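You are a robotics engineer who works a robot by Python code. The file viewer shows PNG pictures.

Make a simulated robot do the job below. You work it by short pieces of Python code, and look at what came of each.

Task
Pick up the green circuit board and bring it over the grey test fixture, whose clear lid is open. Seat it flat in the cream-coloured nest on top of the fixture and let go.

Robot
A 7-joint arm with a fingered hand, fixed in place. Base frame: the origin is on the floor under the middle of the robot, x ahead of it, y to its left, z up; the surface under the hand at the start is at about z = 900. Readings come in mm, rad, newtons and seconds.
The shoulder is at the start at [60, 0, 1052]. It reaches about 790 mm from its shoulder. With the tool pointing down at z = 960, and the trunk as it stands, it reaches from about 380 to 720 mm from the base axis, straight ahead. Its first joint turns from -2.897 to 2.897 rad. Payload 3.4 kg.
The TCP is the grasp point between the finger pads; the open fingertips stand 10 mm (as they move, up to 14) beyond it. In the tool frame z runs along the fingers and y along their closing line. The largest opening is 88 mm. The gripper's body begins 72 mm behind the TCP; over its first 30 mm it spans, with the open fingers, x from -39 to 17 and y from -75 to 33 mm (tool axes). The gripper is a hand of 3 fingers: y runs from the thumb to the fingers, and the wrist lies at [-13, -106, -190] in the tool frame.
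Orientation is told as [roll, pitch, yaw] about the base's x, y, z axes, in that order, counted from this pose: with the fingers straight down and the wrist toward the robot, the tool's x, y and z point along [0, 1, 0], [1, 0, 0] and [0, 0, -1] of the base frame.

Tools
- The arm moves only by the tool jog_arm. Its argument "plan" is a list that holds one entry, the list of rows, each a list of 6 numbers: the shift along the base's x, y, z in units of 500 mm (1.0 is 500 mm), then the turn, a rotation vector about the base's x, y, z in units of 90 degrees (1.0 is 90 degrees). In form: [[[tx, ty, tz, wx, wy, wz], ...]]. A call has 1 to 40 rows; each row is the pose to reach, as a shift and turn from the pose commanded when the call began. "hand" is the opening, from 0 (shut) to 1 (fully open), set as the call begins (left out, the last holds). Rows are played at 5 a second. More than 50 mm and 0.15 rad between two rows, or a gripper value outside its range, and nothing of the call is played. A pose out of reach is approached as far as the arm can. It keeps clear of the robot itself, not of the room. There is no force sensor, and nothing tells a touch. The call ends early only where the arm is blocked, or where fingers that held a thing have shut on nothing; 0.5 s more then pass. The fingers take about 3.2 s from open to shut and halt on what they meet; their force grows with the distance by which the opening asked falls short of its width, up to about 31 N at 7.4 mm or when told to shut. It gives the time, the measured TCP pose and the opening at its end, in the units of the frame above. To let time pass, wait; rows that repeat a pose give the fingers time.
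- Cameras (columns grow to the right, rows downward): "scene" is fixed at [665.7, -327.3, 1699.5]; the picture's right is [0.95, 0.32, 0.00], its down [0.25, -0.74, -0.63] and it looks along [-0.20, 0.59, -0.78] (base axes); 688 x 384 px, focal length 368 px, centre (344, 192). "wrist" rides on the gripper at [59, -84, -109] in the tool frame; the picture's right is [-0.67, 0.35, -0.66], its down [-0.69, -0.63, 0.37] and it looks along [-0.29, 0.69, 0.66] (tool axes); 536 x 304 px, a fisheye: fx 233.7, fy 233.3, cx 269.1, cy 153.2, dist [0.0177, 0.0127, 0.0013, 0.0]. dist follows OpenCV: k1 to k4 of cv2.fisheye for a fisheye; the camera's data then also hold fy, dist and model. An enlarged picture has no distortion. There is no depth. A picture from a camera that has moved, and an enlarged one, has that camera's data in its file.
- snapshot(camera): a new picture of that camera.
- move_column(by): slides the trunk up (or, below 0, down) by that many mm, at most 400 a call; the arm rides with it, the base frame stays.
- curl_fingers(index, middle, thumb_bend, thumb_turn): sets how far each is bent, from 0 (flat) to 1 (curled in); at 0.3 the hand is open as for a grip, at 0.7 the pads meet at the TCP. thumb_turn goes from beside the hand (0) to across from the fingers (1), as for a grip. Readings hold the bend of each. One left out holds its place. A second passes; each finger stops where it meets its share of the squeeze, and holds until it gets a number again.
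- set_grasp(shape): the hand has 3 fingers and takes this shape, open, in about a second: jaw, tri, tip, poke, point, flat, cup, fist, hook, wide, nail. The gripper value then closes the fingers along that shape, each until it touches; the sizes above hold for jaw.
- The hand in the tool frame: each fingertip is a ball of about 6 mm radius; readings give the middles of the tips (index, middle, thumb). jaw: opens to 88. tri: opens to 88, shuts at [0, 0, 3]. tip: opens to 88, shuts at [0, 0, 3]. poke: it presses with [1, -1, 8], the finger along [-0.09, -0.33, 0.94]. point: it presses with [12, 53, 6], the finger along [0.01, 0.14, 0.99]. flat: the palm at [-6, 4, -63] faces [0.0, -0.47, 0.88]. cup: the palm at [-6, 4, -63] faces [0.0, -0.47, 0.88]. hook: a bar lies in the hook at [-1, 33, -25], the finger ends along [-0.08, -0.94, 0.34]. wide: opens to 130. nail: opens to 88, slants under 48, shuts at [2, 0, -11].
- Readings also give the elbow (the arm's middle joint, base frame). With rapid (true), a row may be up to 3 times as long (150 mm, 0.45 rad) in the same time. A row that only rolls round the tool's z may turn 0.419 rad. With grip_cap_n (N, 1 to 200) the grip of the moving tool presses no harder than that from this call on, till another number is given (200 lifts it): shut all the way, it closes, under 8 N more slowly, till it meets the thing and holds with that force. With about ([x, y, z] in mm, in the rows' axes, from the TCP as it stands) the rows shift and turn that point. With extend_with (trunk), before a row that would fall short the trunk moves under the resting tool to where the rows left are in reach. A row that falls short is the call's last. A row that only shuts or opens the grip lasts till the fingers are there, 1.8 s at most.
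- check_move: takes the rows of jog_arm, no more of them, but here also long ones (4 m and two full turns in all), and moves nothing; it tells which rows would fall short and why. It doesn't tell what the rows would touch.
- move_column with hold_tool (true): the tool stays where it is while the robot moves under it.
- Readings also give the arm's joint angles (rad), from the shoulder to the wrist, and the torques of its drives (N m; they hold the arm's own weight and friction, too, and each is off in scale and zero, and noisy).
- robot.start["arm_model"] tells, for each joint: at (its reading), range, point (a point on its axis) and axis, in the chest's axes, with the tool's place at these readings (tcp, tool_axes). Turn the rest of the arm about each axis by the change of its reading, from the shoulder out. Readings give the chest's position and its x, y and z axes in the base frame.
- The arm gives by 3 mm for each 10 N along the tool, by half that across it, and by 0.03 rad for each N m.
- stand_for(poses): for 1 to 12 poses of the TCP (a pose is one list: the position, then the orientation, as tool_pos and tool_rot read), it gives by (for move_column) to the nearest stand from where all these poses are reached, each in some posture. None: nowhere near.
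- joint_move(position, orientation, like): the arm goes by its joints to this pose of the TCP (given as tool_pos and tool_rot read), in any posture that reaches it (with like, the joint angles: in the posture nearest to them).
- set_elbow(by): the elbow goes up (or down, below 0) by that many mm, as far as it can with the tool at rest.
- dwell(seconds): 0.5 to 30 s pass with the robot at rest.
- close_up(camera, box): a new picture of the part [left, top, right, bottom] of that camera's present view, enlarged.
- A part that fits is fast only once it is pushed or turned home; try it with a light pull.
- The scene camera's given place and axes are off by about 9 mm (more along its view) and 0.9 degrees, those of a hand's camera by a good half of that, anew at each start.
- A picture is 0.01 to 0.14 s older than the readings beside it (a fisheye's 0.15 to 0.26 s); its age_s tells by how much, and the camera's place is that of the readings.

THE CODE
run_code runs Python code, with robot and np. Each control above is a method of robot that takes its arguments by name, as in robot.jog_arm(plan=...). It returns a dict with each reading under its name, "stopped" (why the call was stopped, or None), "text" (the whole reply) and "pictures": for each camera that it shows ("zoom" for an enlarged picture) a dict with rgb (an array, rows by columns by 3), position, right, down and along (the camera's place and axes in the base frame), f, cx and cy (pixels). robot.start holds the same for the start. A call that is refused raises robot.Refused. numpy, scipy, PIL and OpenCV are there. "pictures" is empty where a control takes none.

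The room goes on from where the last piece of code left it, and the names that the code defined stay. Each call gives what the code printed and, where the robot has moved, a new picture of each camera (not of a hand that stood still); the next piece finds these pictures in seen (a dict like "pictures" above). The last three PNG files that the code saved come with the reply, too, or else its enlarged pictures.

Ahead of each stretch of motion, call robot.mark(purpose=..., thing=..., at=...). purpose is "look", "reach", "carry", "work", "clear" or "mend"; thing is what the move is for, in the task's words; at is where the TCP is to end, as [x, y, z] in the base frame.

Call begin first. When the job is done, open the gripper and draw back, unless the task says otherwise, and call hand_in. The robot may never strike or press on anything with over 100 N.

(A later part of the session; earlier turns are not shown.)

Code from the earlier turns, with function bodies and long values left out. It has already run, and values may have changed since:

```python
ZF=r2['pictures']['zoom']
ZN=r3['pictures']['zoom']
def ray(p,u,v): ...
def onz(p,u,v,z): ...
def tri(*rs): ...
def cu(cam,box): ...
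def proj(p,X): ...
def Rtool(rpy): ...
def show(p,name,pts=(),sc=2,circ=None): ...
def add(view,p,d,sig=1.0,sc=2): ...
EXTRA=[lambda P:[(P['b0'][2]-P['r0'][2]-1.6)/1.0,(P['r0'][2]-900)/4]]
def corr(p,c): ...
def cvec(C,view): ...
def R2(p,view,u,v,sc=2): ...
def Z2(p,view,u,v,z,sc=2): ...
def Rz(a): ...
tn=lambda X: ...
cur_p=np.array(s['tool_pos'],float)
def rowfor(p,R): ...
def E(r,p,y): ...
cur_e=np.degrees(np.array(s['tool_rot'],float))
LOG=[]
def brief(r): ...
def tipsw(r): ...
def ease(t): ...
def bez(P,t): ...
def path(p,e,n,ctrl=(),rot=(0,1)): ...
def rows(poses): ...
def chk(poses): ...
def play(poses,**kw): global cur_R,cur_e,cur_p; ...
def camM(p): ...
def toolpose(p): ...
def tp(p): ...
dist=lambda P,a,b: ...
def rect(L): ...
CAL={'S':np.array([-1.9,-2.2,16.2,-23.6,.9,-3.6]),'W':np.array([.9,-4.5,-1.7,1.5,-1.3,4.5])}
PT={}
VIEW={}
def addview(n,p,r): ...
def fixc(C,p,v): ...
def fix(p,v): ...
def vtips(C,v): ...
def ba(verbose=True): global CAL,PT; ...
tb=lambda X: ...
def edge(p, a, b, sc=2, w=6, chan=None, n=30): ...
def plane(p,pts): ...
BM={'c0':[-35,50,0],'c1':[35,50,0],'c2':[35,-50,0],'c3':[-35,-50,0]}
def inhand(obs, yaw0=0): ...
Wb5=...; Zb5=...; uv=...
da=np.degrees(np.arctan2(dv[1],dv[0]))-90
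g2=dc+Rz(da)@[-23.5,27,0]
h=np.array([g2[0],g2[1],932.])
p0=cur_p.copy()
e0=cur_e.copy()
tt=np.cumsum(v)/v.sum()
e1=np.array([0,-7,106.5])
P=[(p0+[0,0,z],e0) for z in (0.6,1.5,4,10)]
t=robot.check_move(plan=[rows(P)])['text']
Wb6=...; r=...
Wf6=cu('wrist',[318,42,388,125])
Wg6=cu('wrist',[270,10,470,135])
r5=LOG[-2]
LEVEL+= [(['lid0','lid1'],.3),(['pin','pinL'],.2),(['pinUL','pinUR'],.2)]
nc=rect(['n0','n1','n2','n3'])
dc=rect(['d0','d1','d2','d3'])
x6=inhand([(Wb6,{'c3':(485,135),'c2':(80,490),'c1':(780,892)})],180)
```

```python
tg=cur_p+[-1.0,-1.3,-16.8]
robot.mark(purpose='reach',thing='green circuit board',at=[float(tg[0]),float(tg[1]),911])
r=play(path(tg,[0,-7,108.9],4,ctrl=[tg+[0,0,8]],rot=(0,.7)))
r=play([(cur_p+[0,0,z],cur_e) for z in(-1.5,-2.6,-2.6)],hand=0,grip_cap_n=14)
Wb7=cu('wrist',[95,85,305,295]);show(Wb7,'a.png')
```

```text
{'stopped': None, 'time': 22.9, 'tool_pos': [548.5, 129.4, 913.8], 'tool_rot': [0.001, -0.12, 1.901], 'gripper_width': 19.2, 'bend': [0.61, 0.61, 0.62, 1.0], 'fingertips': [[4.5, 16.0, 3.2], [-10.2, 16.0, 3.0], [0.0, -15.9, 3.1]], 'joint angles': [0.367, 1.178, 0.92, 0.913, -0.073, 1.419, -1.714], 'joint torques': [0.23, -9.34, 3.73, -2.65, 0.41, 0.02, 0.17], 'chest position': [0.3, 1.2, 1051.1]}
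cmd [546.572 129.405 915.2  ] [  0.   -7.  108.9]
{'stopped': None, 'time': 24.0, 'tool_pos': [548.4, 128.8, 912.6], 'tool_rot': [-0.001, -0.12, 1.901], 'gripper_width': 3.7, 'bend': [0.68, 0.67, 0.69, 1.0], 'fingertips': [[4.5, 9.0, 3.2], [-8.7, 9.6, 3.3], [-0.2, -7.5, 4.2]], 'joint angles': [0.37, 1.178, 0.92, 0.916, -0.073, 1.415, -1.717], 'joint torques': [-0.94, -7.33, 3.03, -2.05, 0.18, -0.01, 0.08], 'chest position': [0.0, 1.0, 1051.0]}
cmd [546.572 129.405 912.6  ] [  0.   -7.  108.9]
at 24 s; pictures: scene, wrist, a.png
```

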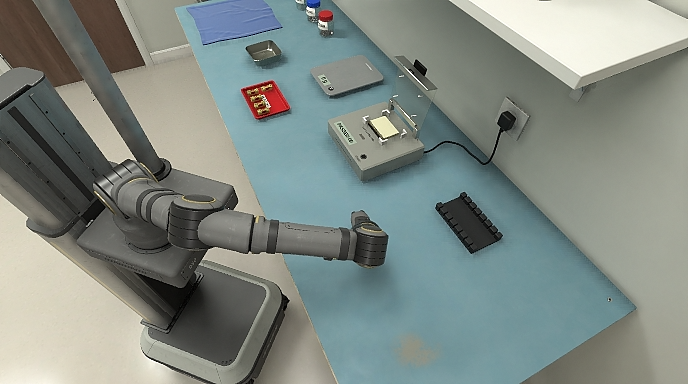

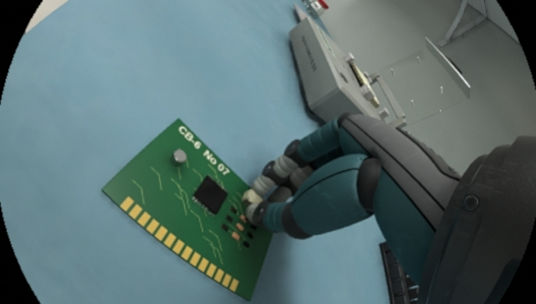

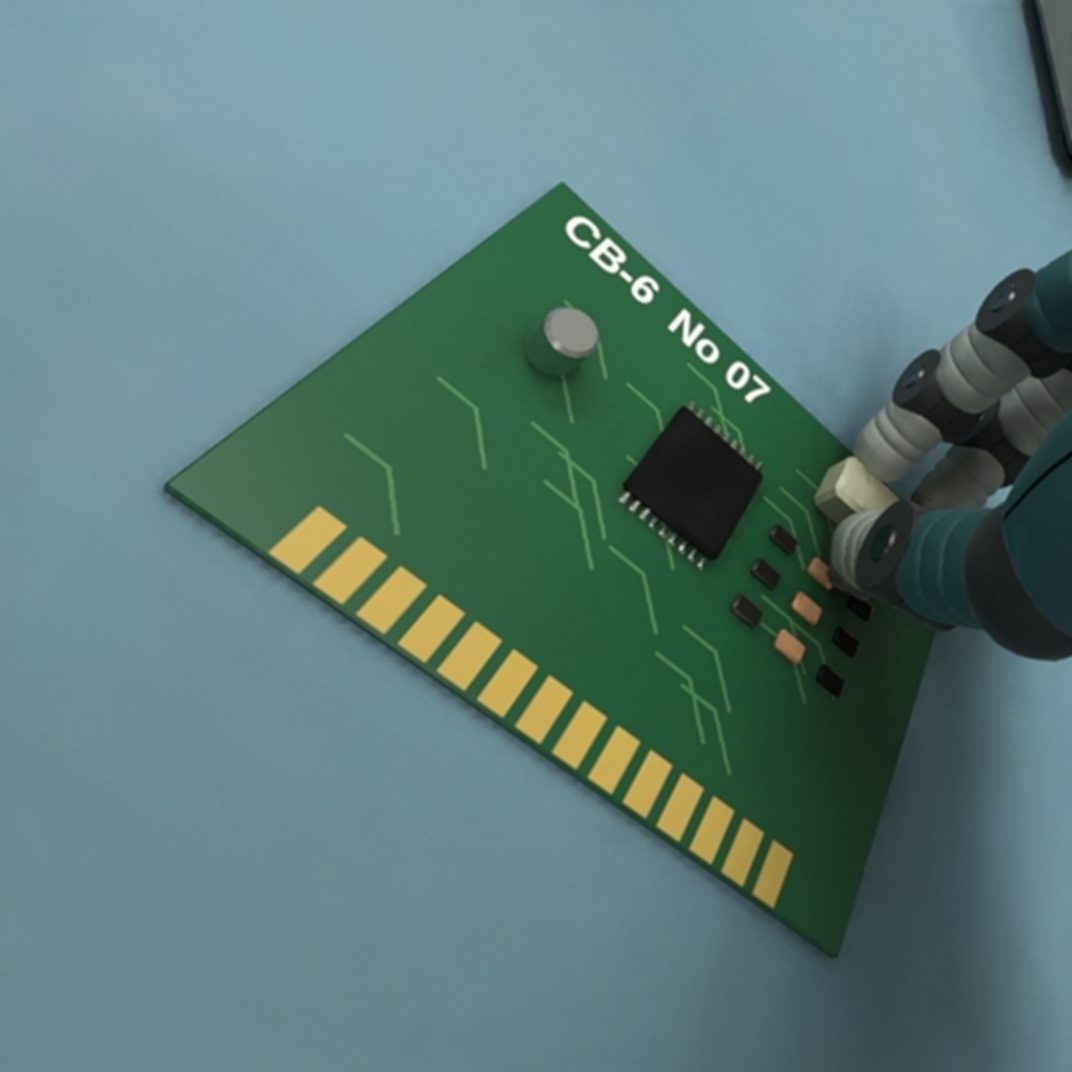

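```python
x7=inhand([(Wb7,{'c3':(563,181),'c2':(165,485),'c1':(837,958)})],180)
pl=nc+Rz(225.2)@[-23.5,27,12.5]
robot.mark(purpose='carry',thing='green circuit board',at=[float(a) for a in pl])
r=play(path(cur_p+[0,0,14],cur_e,4))
Wb8=cu('wrist',[95,85,305,295]);show(Wb8,'a.png')
show(cu('wrist',[230,165,295,230]),'b.png')
```

```text
centre [-23.82  26.57  -9.15] rpy [ -0.2   -7.04 179.44] conn [ -0.8   -3.65 -12.13] res 0.35
{'stopped': None, 'time': 25.4, 'tool_pos': [548.6, 129.4, 924.5], 'tool_rot': [0.001, -0.12, 1.901], 'gripper_width': 2.6, 'bend': [0.71, 0.68, 0.73, 1.0], 'fingertips': [[6.3, 3.9, 0.8], [-9.1, 8.2, 3.1], [-0.2, -1.5, 0.7]], 'joint angles': [0.365, 1.161, 0.925, 0.904, -0.068, 1.436, -1.703], 'joint torques': [-0.08, -9.18, 3.88, -2.81, 0.44, 0.12, 0.14], 'chest position': [0.4, 1.2, 1051.0]}
cmd [546.572 129.405 926.6  ] [  0.   -7.  108.9]
at 25 s; pictures: scene, wrist, a.png, b.png
```

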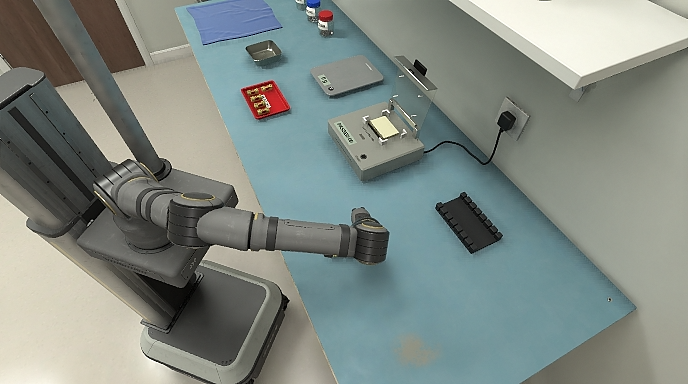

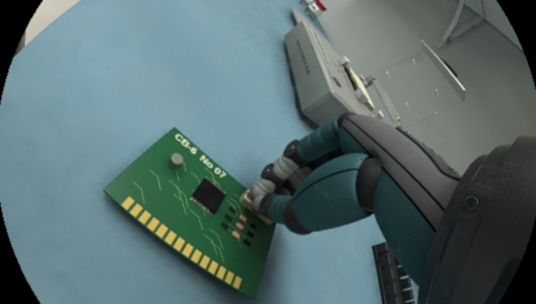

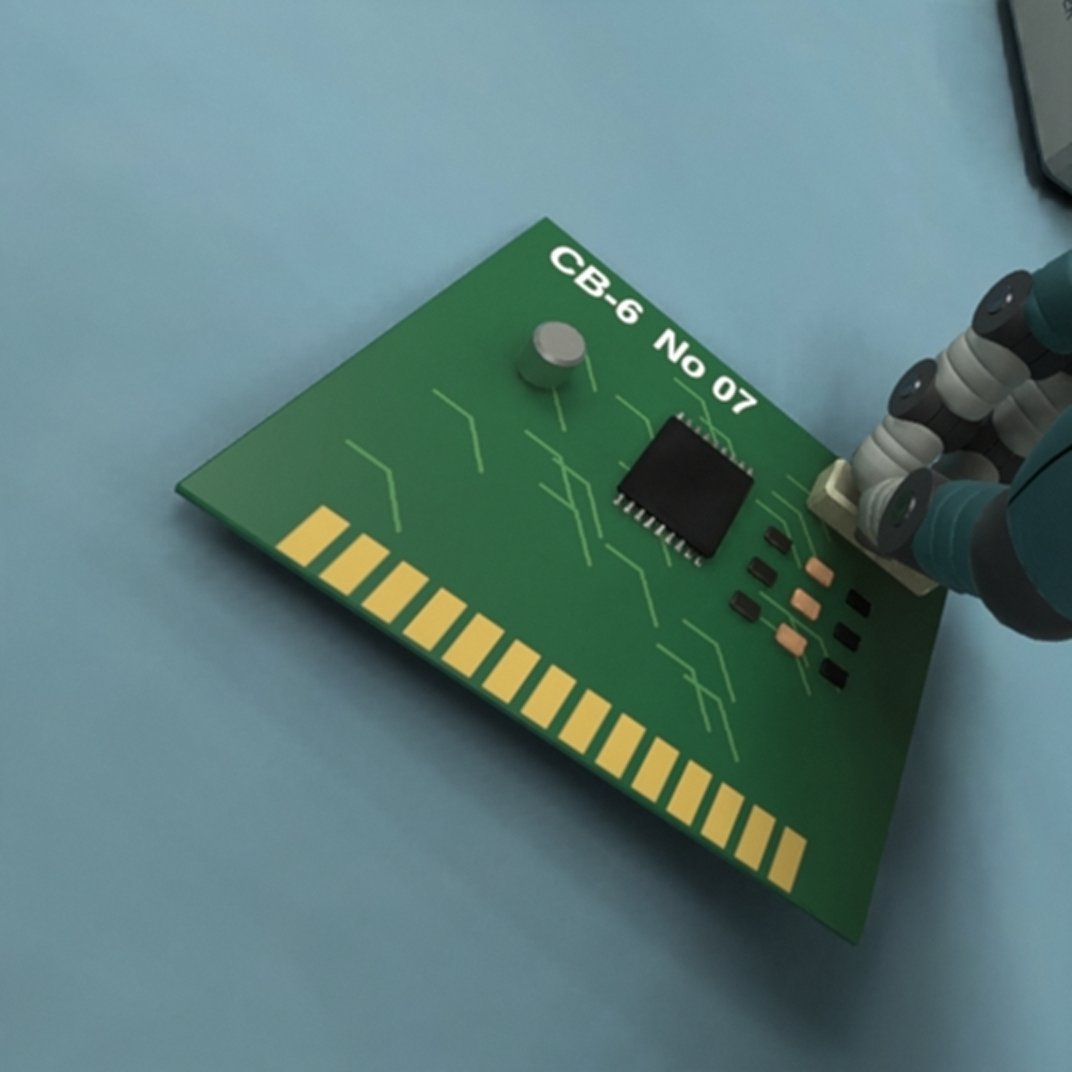

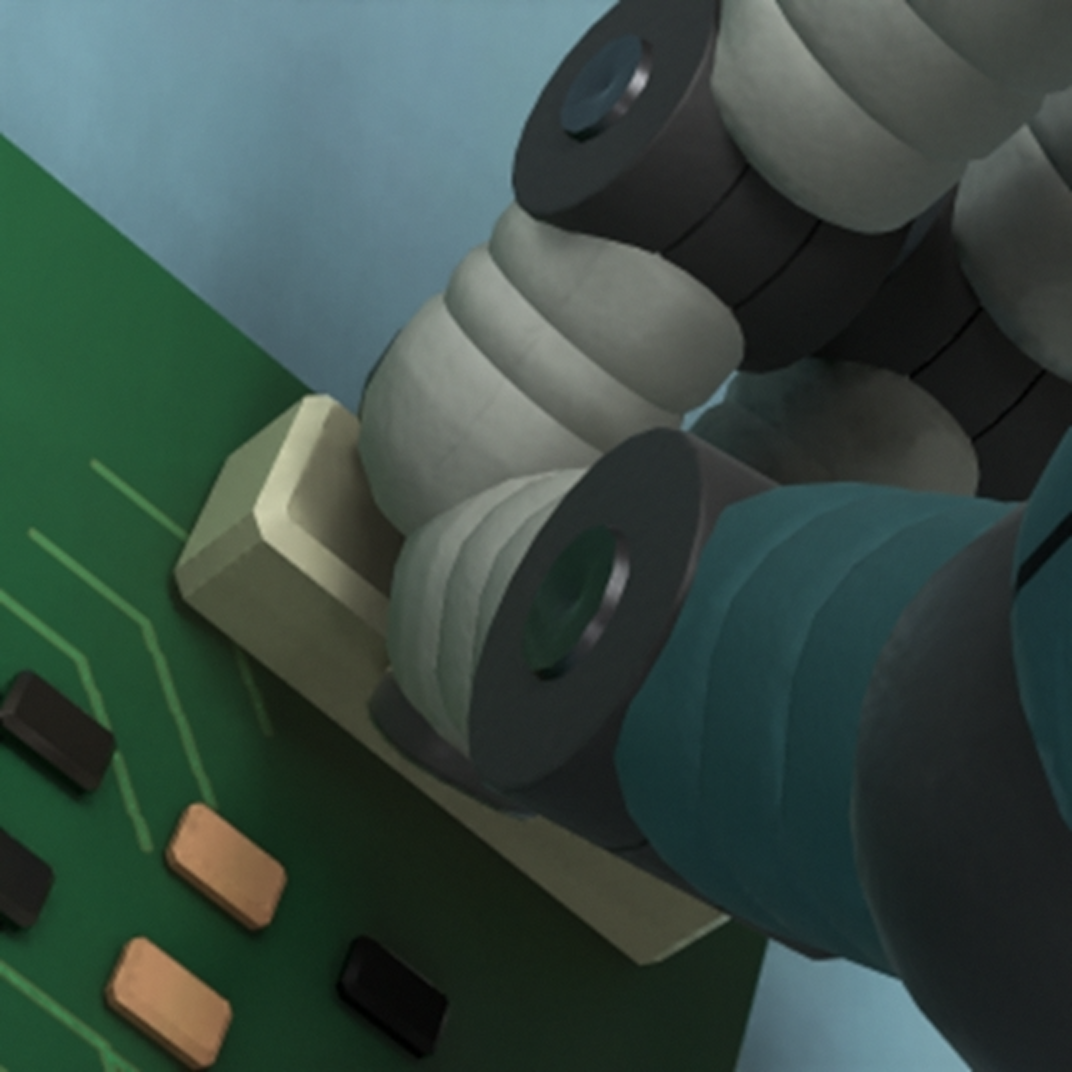

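```python
x8=inhand([(Wb8,{'c3':(546,216),'c2':(174,486),'c1':(859,945)})],180)
for n in BM: print(n,(np.array(r['tool_pos'])+E(*cur_e).apply(x8[:3]+E(*x8[3:]).apply(BM[n]))).round(1),PT['d'+n[1]].round(1))
show(cu('scene',[uv[0]-35,uv[1]-33,uv[0]+35,uv[1]+33]),'a.png')
show(cu('wrist',[95,85,305,295]),'b.png')
```

```text
centre [-22.63  26.23 -12.69] rpy [  5.87 -11.79 178.24] conn [  0.08  -4.33 -14.49] res 0.59
c0 [567.7 149.5 911.1] [566.5 148.5 901.1]
c1 [588.3  82.9 917. ] [588.6  82.  901.2]
c2 [493.4  52.7 907.2] [493.6  50.5 901.1]
c3 [472.8 119.4 901.3] [471.5 117.  901.1]
at 25 s; pictures: a.png, b.png
```

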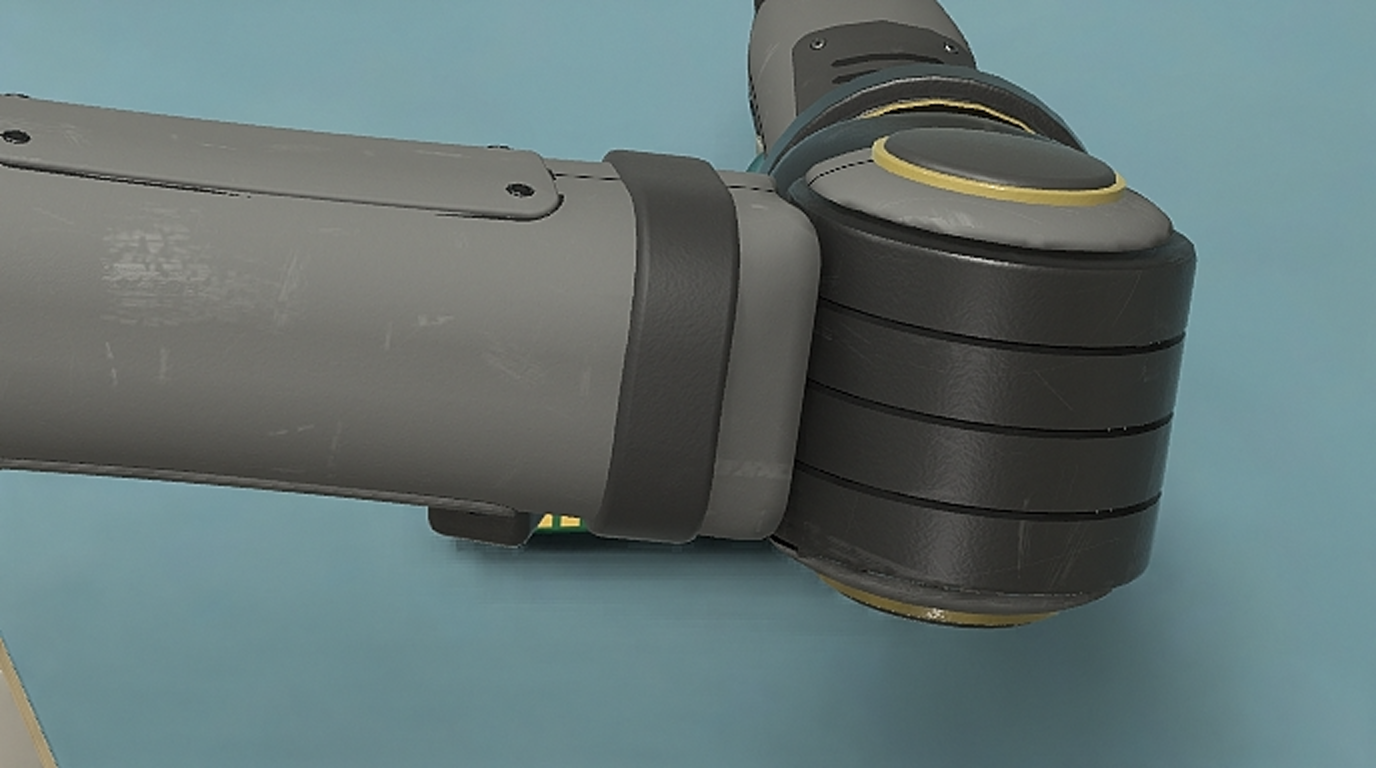

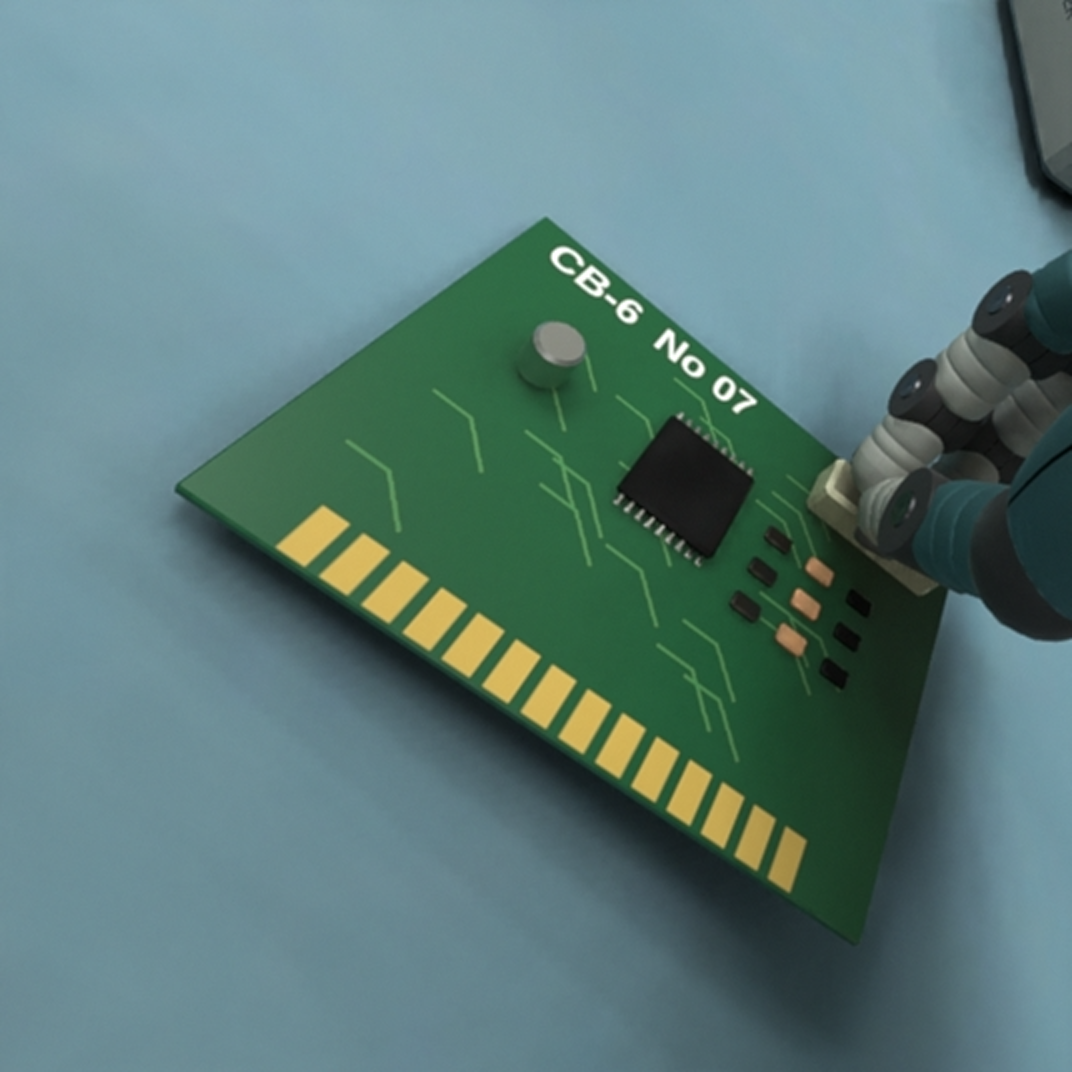

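```python
robot.mark(purpose='mend',thing='green circuit board',at=[float(cur_p[0]),float(cur_p[1]),911])
r=play(path(cur_p+[0,0,-9.5],cur_e,3))
p0=cur_p.copy()
r=play([(p0,cur_e),(p0+[0,0,.3],np.array([0,-6.5,108.9])),(p0+[0,0,.3],np.array([0,-4.5,108.6])),(p0,np.array([0,-2,108.3])),(p0,np.array([0,-.5,108.2]))],hand=0.25)
Wb9=cu('wrist',[95,85,305,304]);show(Wb9,'a.png')
Wt9=cu('wrist',[228,160,303,235]);show(Wt9,'b.png')
```

```text
{'stopped': None, 'time': 26.6, 'tool_pos': [548.2, 129.2, 916.0], 'tool_rot': [0.001, -0.12, 1.901], 'gripper_width': 2.4, 'bend': [0.71, 0.68, 0.74, 1.0], 'fingertips': [[6.0, 4.9, 1.8], [-9.1, 8.2, 3.1], [-0.9, -0.8, 0.5]], 'joint angles': [0.368, 1.171, 0.92, 0.911, -0.07, 1.424, -1.714], 'joint torques': [-0.06, -8.59, 3.0, -2.39, 0.15, 0.08, 0.17], 'chest position': [0.2, 1.2, 1051.1]}
cmd [546.572 129.405 917.1  ] [  0.   -7.  108.9]
{'stopped': None, 'time': 28.6, 'tool_pos': [548.5, 130.3, 916.8], 'tool_rot': [0.004, -0.013, 1.892], 'gripper_width': 22.0, 'bend': [0.6, 0.6, 0.6, 1.0], 'fingertips': [[5.5, 17.0, 3.7], [-8.8, 17.5, 2.4], [0.7, -18.3, 1.6]], 'joint angles': [0.346, 1.112, 0.885, 0.967, -0.117, 1.374, -1.669], 'joint torques': [-0.59, -9.23, 3.38, -2.71, 0.33, 0.0, 0.16], 'chest position': [0.3, 1.3, 1051.0]}
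cmd [546.572 129.405 917.1  ] [  0.   -0.5 108.2]
at 29 s; pictures: scene, wrist, a.png, b.png
```

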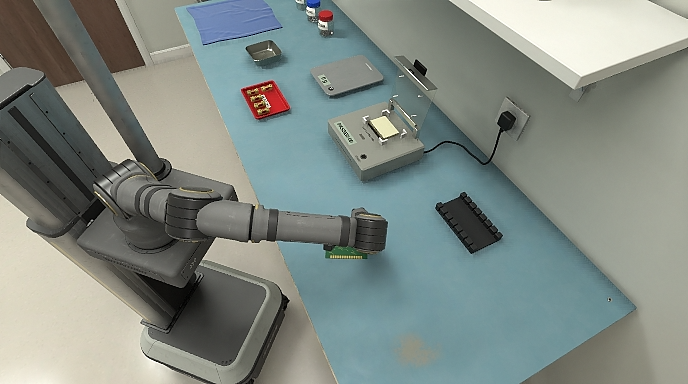

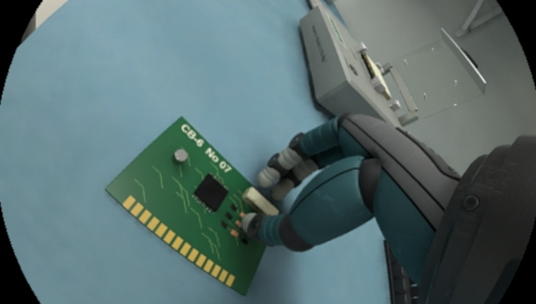

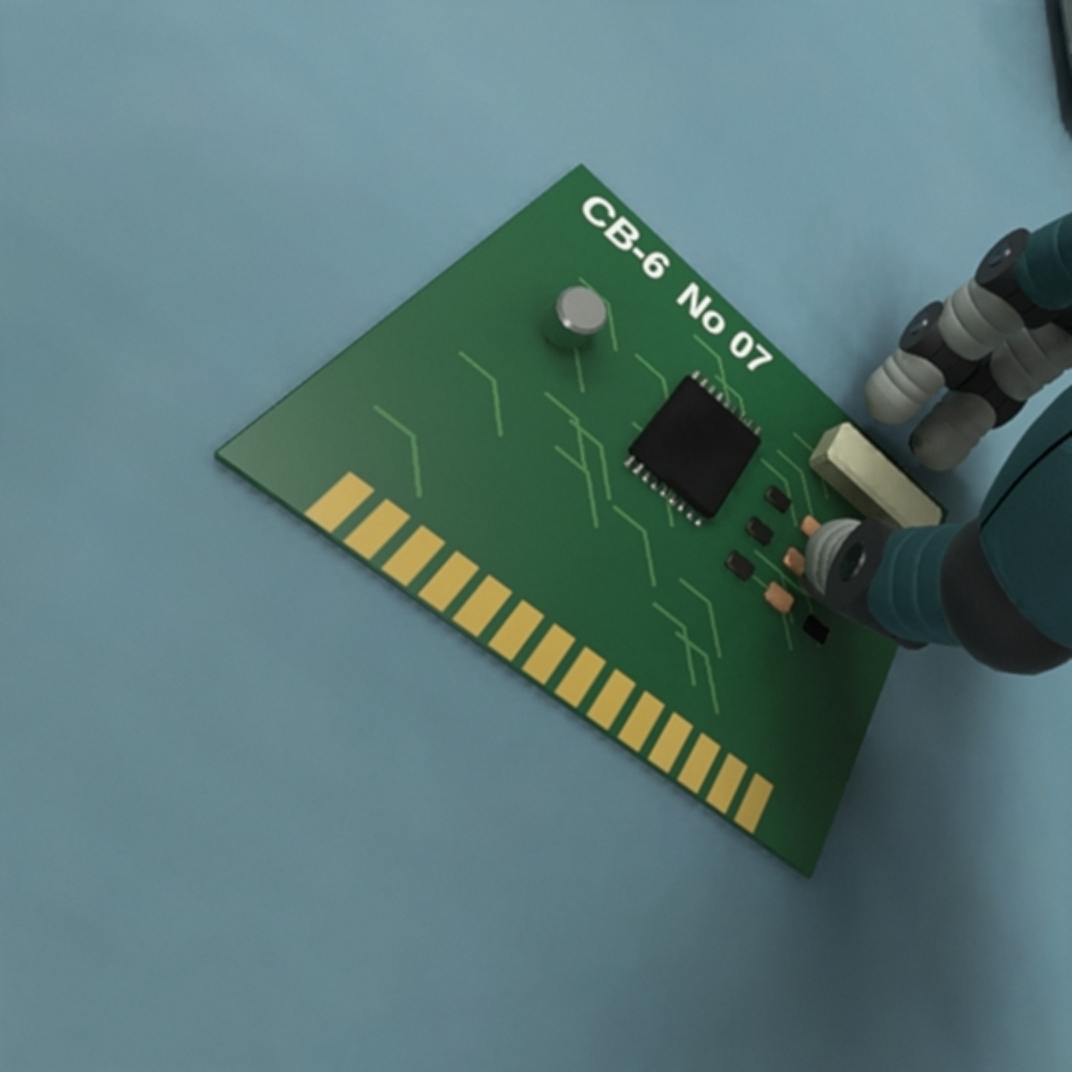

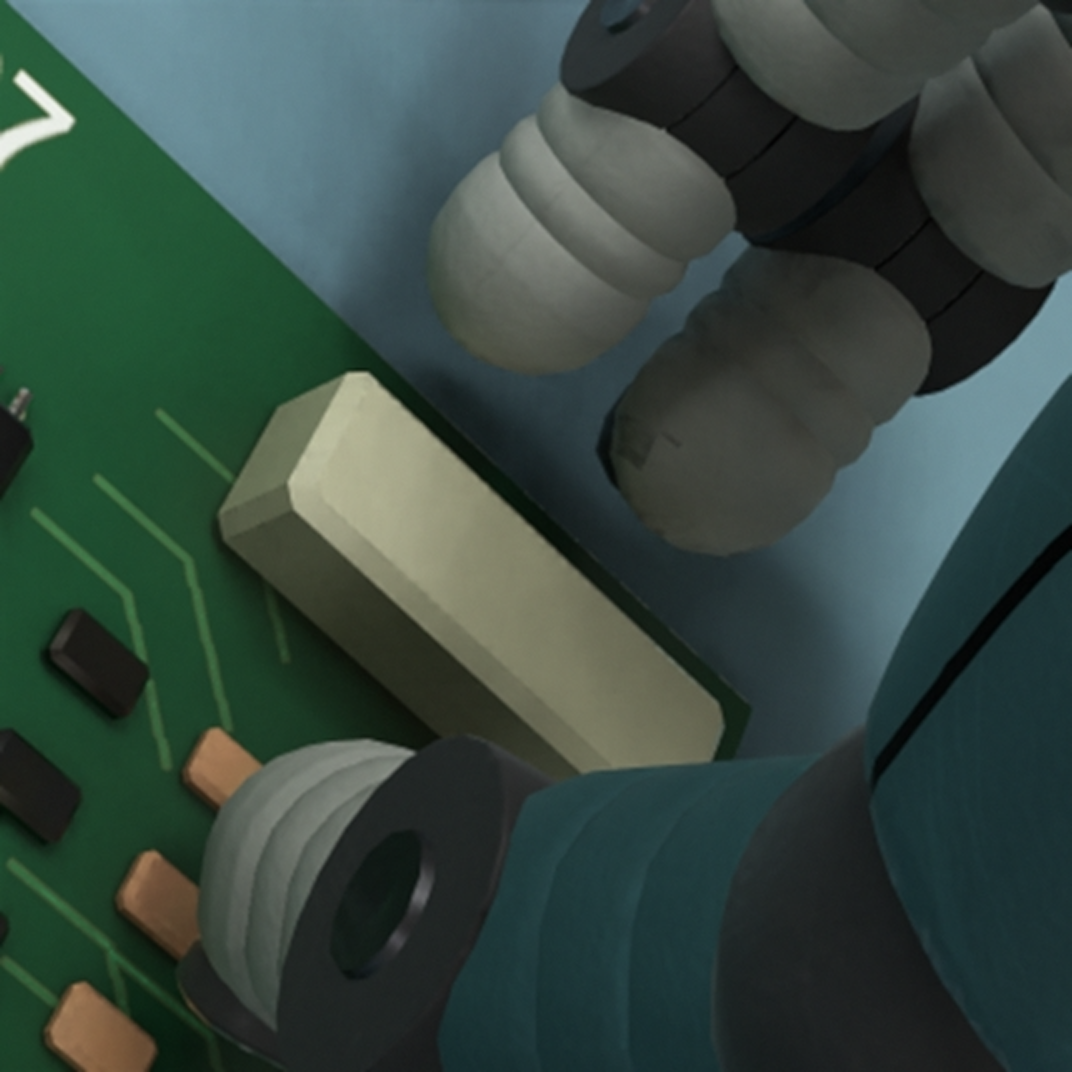

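```python
x9=inhand([(Wb9,{'c3':(582,163),'c2':(214,453),'c1':(811,879)}),(Wt9,{'c0':(752,708)})],180)
d=E(*cur_e).apply(x9[:3]+E(*x9[3:]).apply([-23.5,26.5,0])-[-.4,0,0]);print(d)
assert np.abs(d[:2]).max()<4
tg=cur_p+d+[0,0,9.3];e=[0,0,cur_e[2]+x9[5]-180]
P=[(np.r_[tg[:2],cur_p[2]-1],(cur_e+e)/2),(np.r_[tg[:2],tg[2]+2.5],np.array(e)),(tg,np.array(e))]
r=play(P,hand=0.15)
r=play([(cur_p+[0,0,z],cur_e) for z in(-.7,-.7)],hand=0,grip_cap_n=12)
Wb10=cu('wrist',[95,85,305,304]);show(Wb10,'a.png')
Wt10=cu('wrist',[228,160,303,235]);show(Wt10,'b.png')
```

```text
centre [-20.69  26.37 -12.73] rpy [  0.05  -1.85 179.31] conn [  2.44  -3.91 -13.46] res 0.29
[ -0.542   2.977 -13.44 ]
{'stopped': None, 'time': 30.0, 'tool_pos': [547.5, 132.6, 911.1], 'tool_rot': [0.005, -0.003, 1.883], 'gripper_width': 13.7, 'bend': [0.65, 0.64, 0.64, 1.0], 'fingertips': [[4.5, 12.0, 3.1], [-8.3, 13.2, 3.4], [0.3, -12.4, 2.3]], 'joint angles': [0.339, 1.11, 0.878, 0.979, -0.122, 1.353, -1.658], 'joint torques': [0.33, -9.14, 3.77, -2.68, 0.36, -0.01, 0.08], 'chest position': [0.4, 1.3, 1051.0]}
cmd [546.03  132.383 912.96 ] [  0.      0.    107.507]
{'stopped': None, 'time': 31.5, 'tool_pos': [547.2, 132.4, 911.1], 'tool_rot': [0.005, -0.003, 1.882], 'gripper_width': 6.1, 'bend': [0.68, 0.68, 0.67, 1.0], 'fingertips': [[4.6, 8.4, 1.9], [-8.9, 9.2, 3.3], [-0.7, -9.2, 1.7]], 'joint angles': [0.339, 1.112, 0.878, 0.979, -0.12, 1.353, -1.658], 'joint torques': [0.11, -8.36, 2.77, -2.7, 0.02, -0.02, 0.08], 'chest position': [0.1, 1.3, 1051.1]}
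cmd [546.03  132.383 912.26 ] [  0.      0.    107.507]
at 31 s; pictures: scene, wrist, a.png, b.png
```

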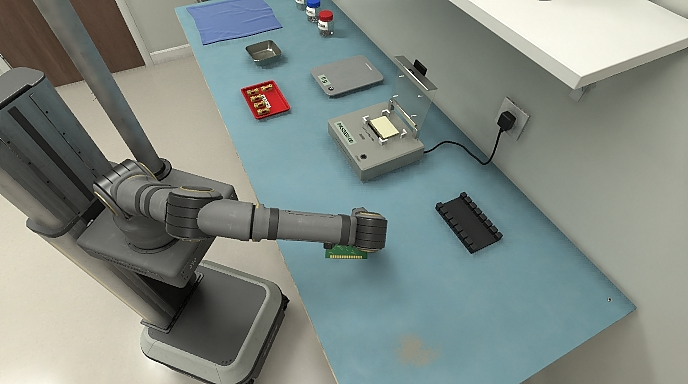

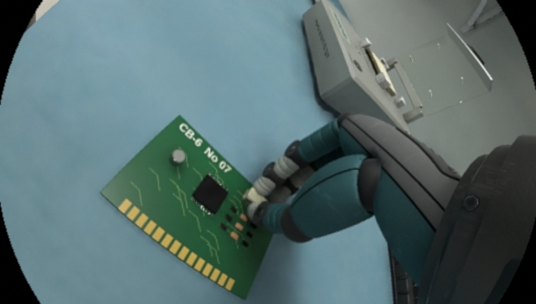

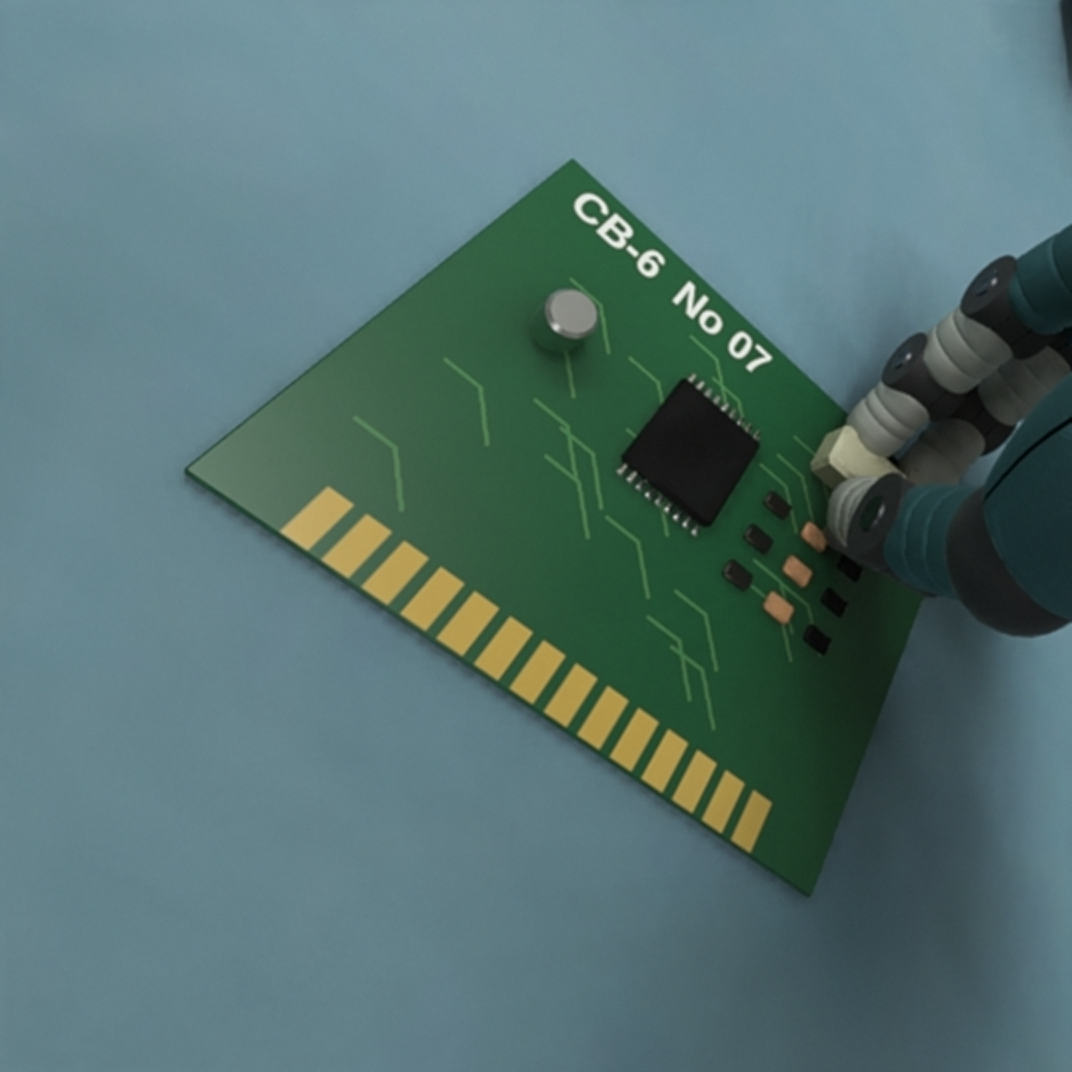

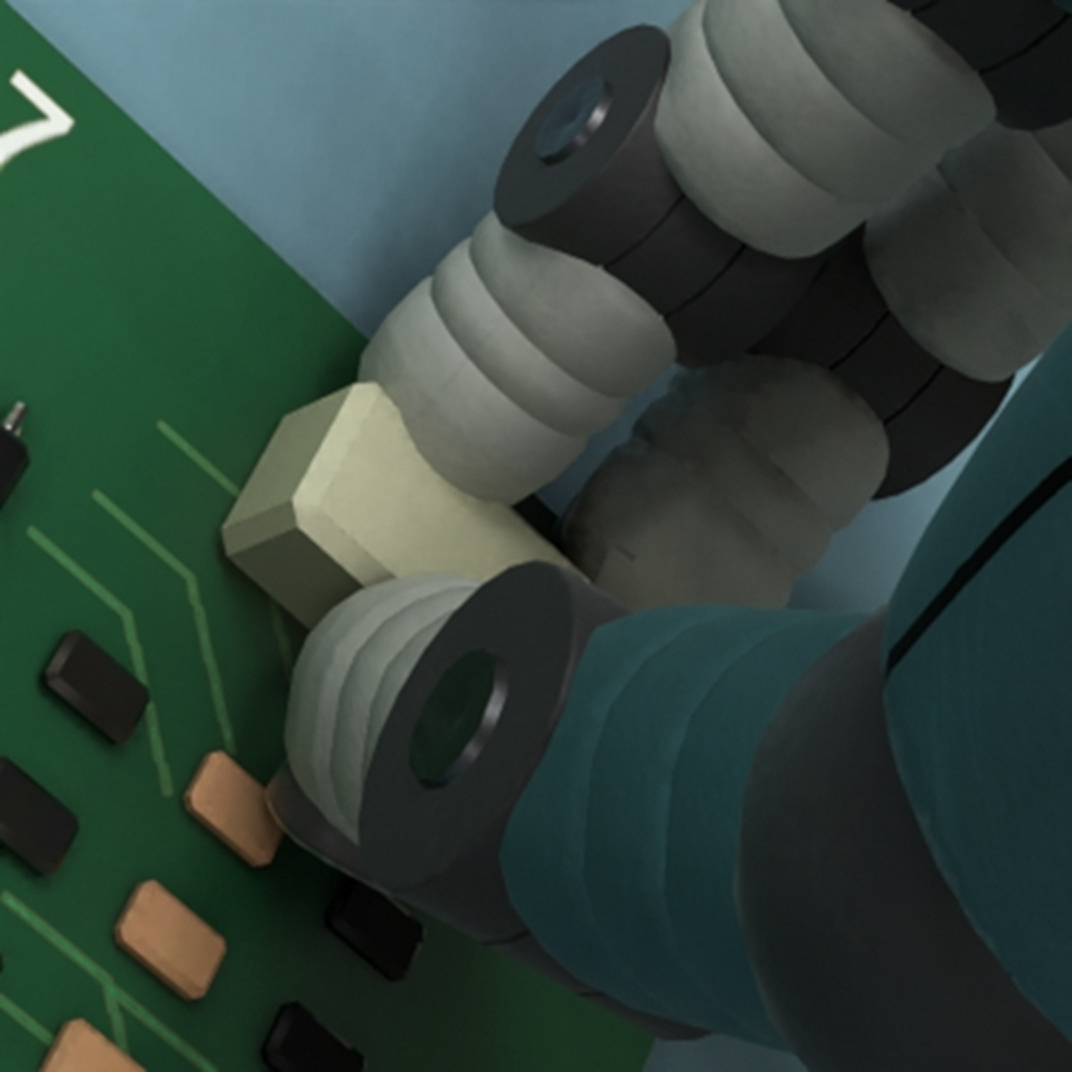

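```python
x10=inhand([(Wb10,{'c3':(573,158),'c2':(185,469),'c1':(811,897)})],180)
cz=(x10[:3]+E(*x10[3:]).apply([-23.5,30,0]))[2]
if cz>-10.9:
    robot.mark(purpose='carry',thing='green circuit board',at=[float(a) for a in pl])
    r=play(path(cur_p+[0,0,12],cur_e,4))
    Wb11=cu('wrist',[95,85,305,304]);show(Wb11,'a.png')
    Wt11=cu('wrist',[228,160,303,235]);show(Wt11,'b.png')
```

```text
centre [-23.64  27.02  -9.81] rpy [ -0.53  -1.2  179.99] conn [ -0.15  -2.98 -10.58] res 0.06
{'stopped': None, 'time': 32.9, 'tool_pos': [546.8, 132.1, 923.0], 'tool_rot': [0.004, -0.001, 1.883], 'gripper_width': 1.8, 'bend': [0.7, 0.71, 0.72, 1.0], 'fingertips': [[4.6, 5.3, 3.0], [-9.2, 4.2, 2.3], [0.2, -2.8, 1.3]], 'joint angles': [0.339, 1.093, 0.883, 0.974, -0.115, 1.37, -1.648], 'joint torques': [-0.1, -8.63, 3.85, -3.14, 0.38, 0.07, 0.16], 'chest position': [0.4, 1.2, 1051.0]}
cmd [546.03  132.383 924.26 ] [  0.      0.    107.507]
at 33 s; pictures: scene, wrist, a.png, b.png
```

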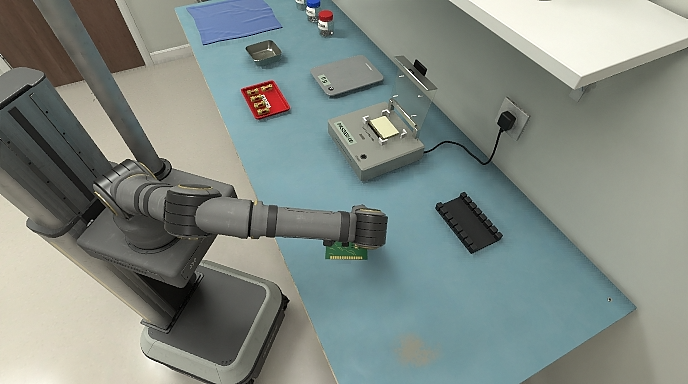

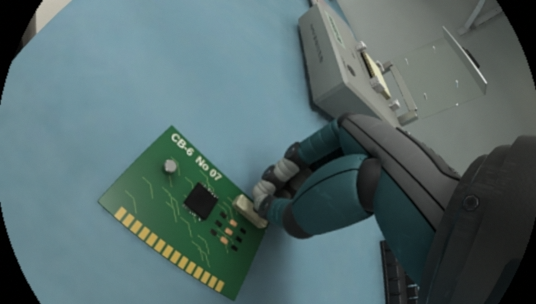

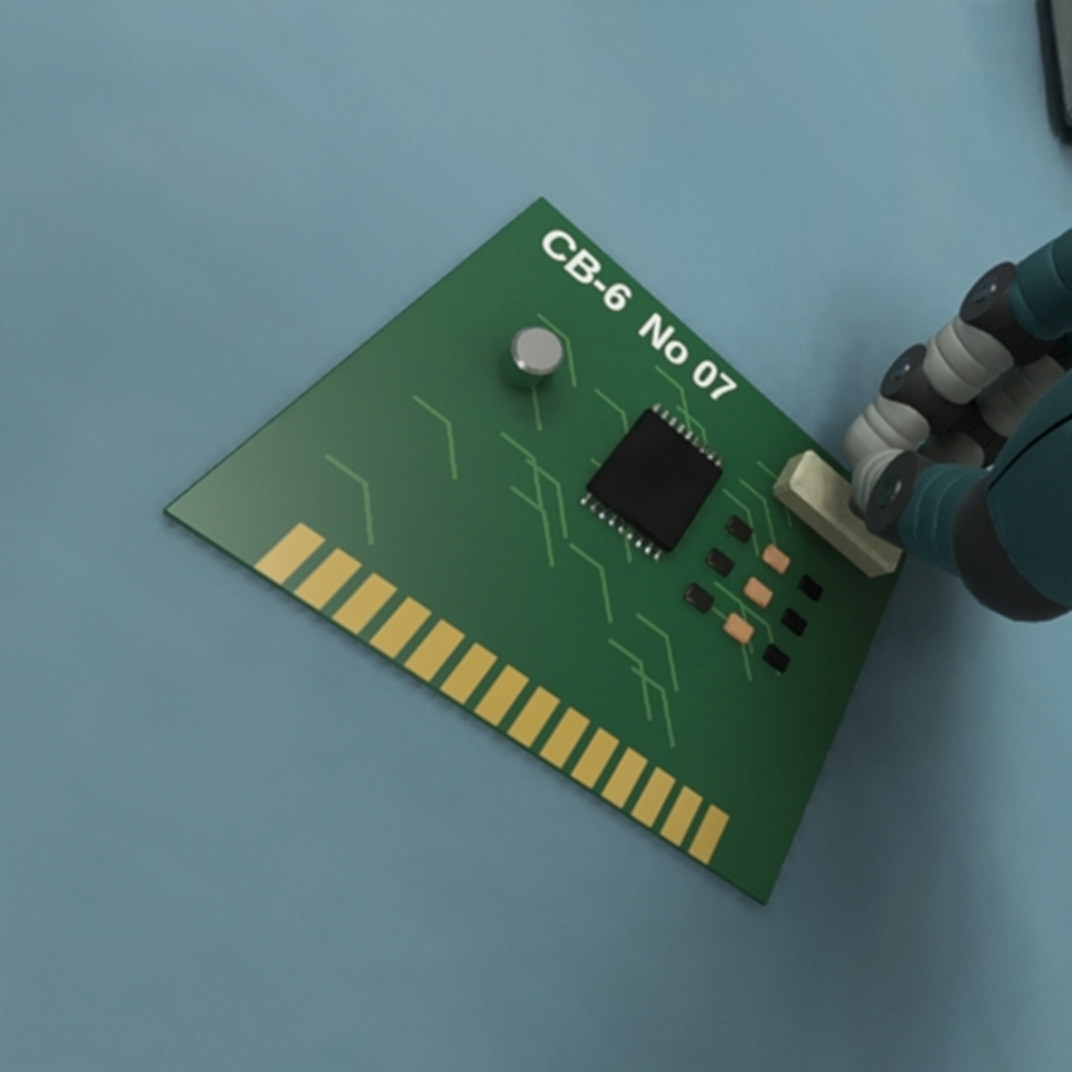

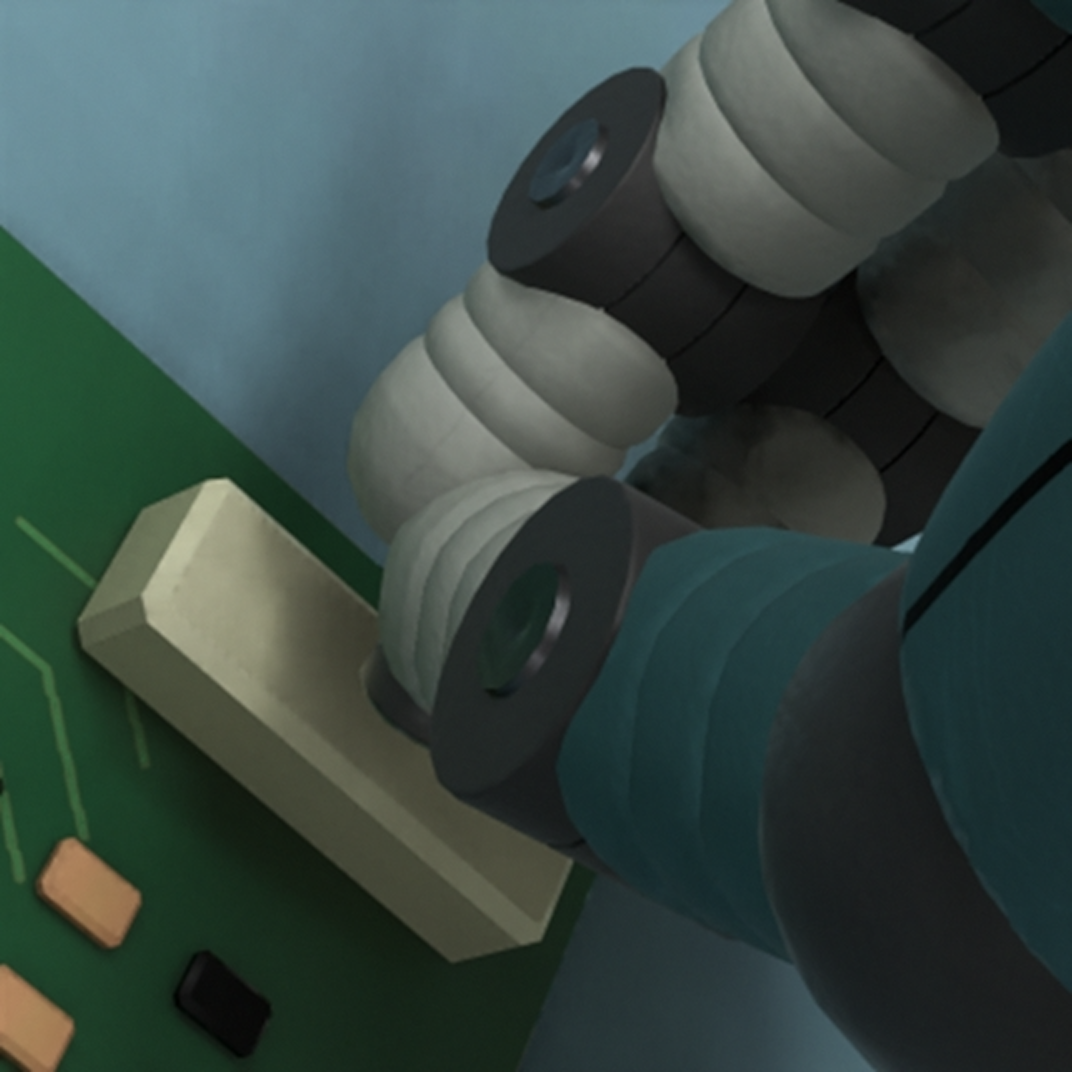

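```python
x11=inhand([(Wb11,{'c3':(542,196),'c2':(164,510),'c1':(767,906)})],180)
cw=cur_p+E(*cur_e).apply(x11[:3]+E(*x11[3:]).apply([-23.5,27,0]));print(cw-cur_p)
e=np.array([0,-4.5,cur_e[2]+x11[5]-180])
tg=cw+Rz(e[2])@[-1.0,0,0]+[0,0,7.3]
assert np.abs(tg-cur_p)[:2].max()<6
robot.mark(purpose='mend',thing='green circuit board',at=[float(tg[0]),float(tg[1]),910])
p0=cur_p.copy()
P=[(np.r_[(tg[:2]+p0[:2])/2,p0[2]],(cur_e+e)/2),(np.r_[tg[:2],p0[2]-1],e)]+[(tg+[0,0,z],e) for z in(11,7,3.5,1,0)]
r=play(P,hand=0.14)
Wb12=cu('wrist',[95,85,305,304]);show(Wb12,'a.png')
Wt12=cu('wrist',[228,160,303,235]);show(Wt12,'b.png')
```

```text
centre [-25.92  26.47 -20.83] rpy [ -1.3   -1.89 180.38] conn [ -2.26  -3.36 -22.29] res 0.09
[  1.035  -2.064 -22.221]
{'stopped': None, 'time': 35.1, 'tool_pos': [549.6, 131.3, 912.2], 'tool_rot': [-0.005, -0.07, 1.881], 'gripper_width': 12.0, 'bend': [0.64, 0.64, 0.64, 1.0], 'fingertips': [[5.4, 11.8, 4.8], [-9.4, 11.3, 3.1], [0.9, -10.0, 2.5]], 'joint angles': [0.363, 1.145, 0.897, 0.951, -0.086, 1.374, -1.695], 'joint torques': [-0.33, -6.09, 1.61, -1.23, -0.2, -0.32, 0.01], 'chest position': [-0.3, 0.7, 1051.7]}
cmd [547.372 129.367 909.339] [  0.     -4.5   107.885]
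at 35 s; pictures: scene, wrist, a.png, b.png
```

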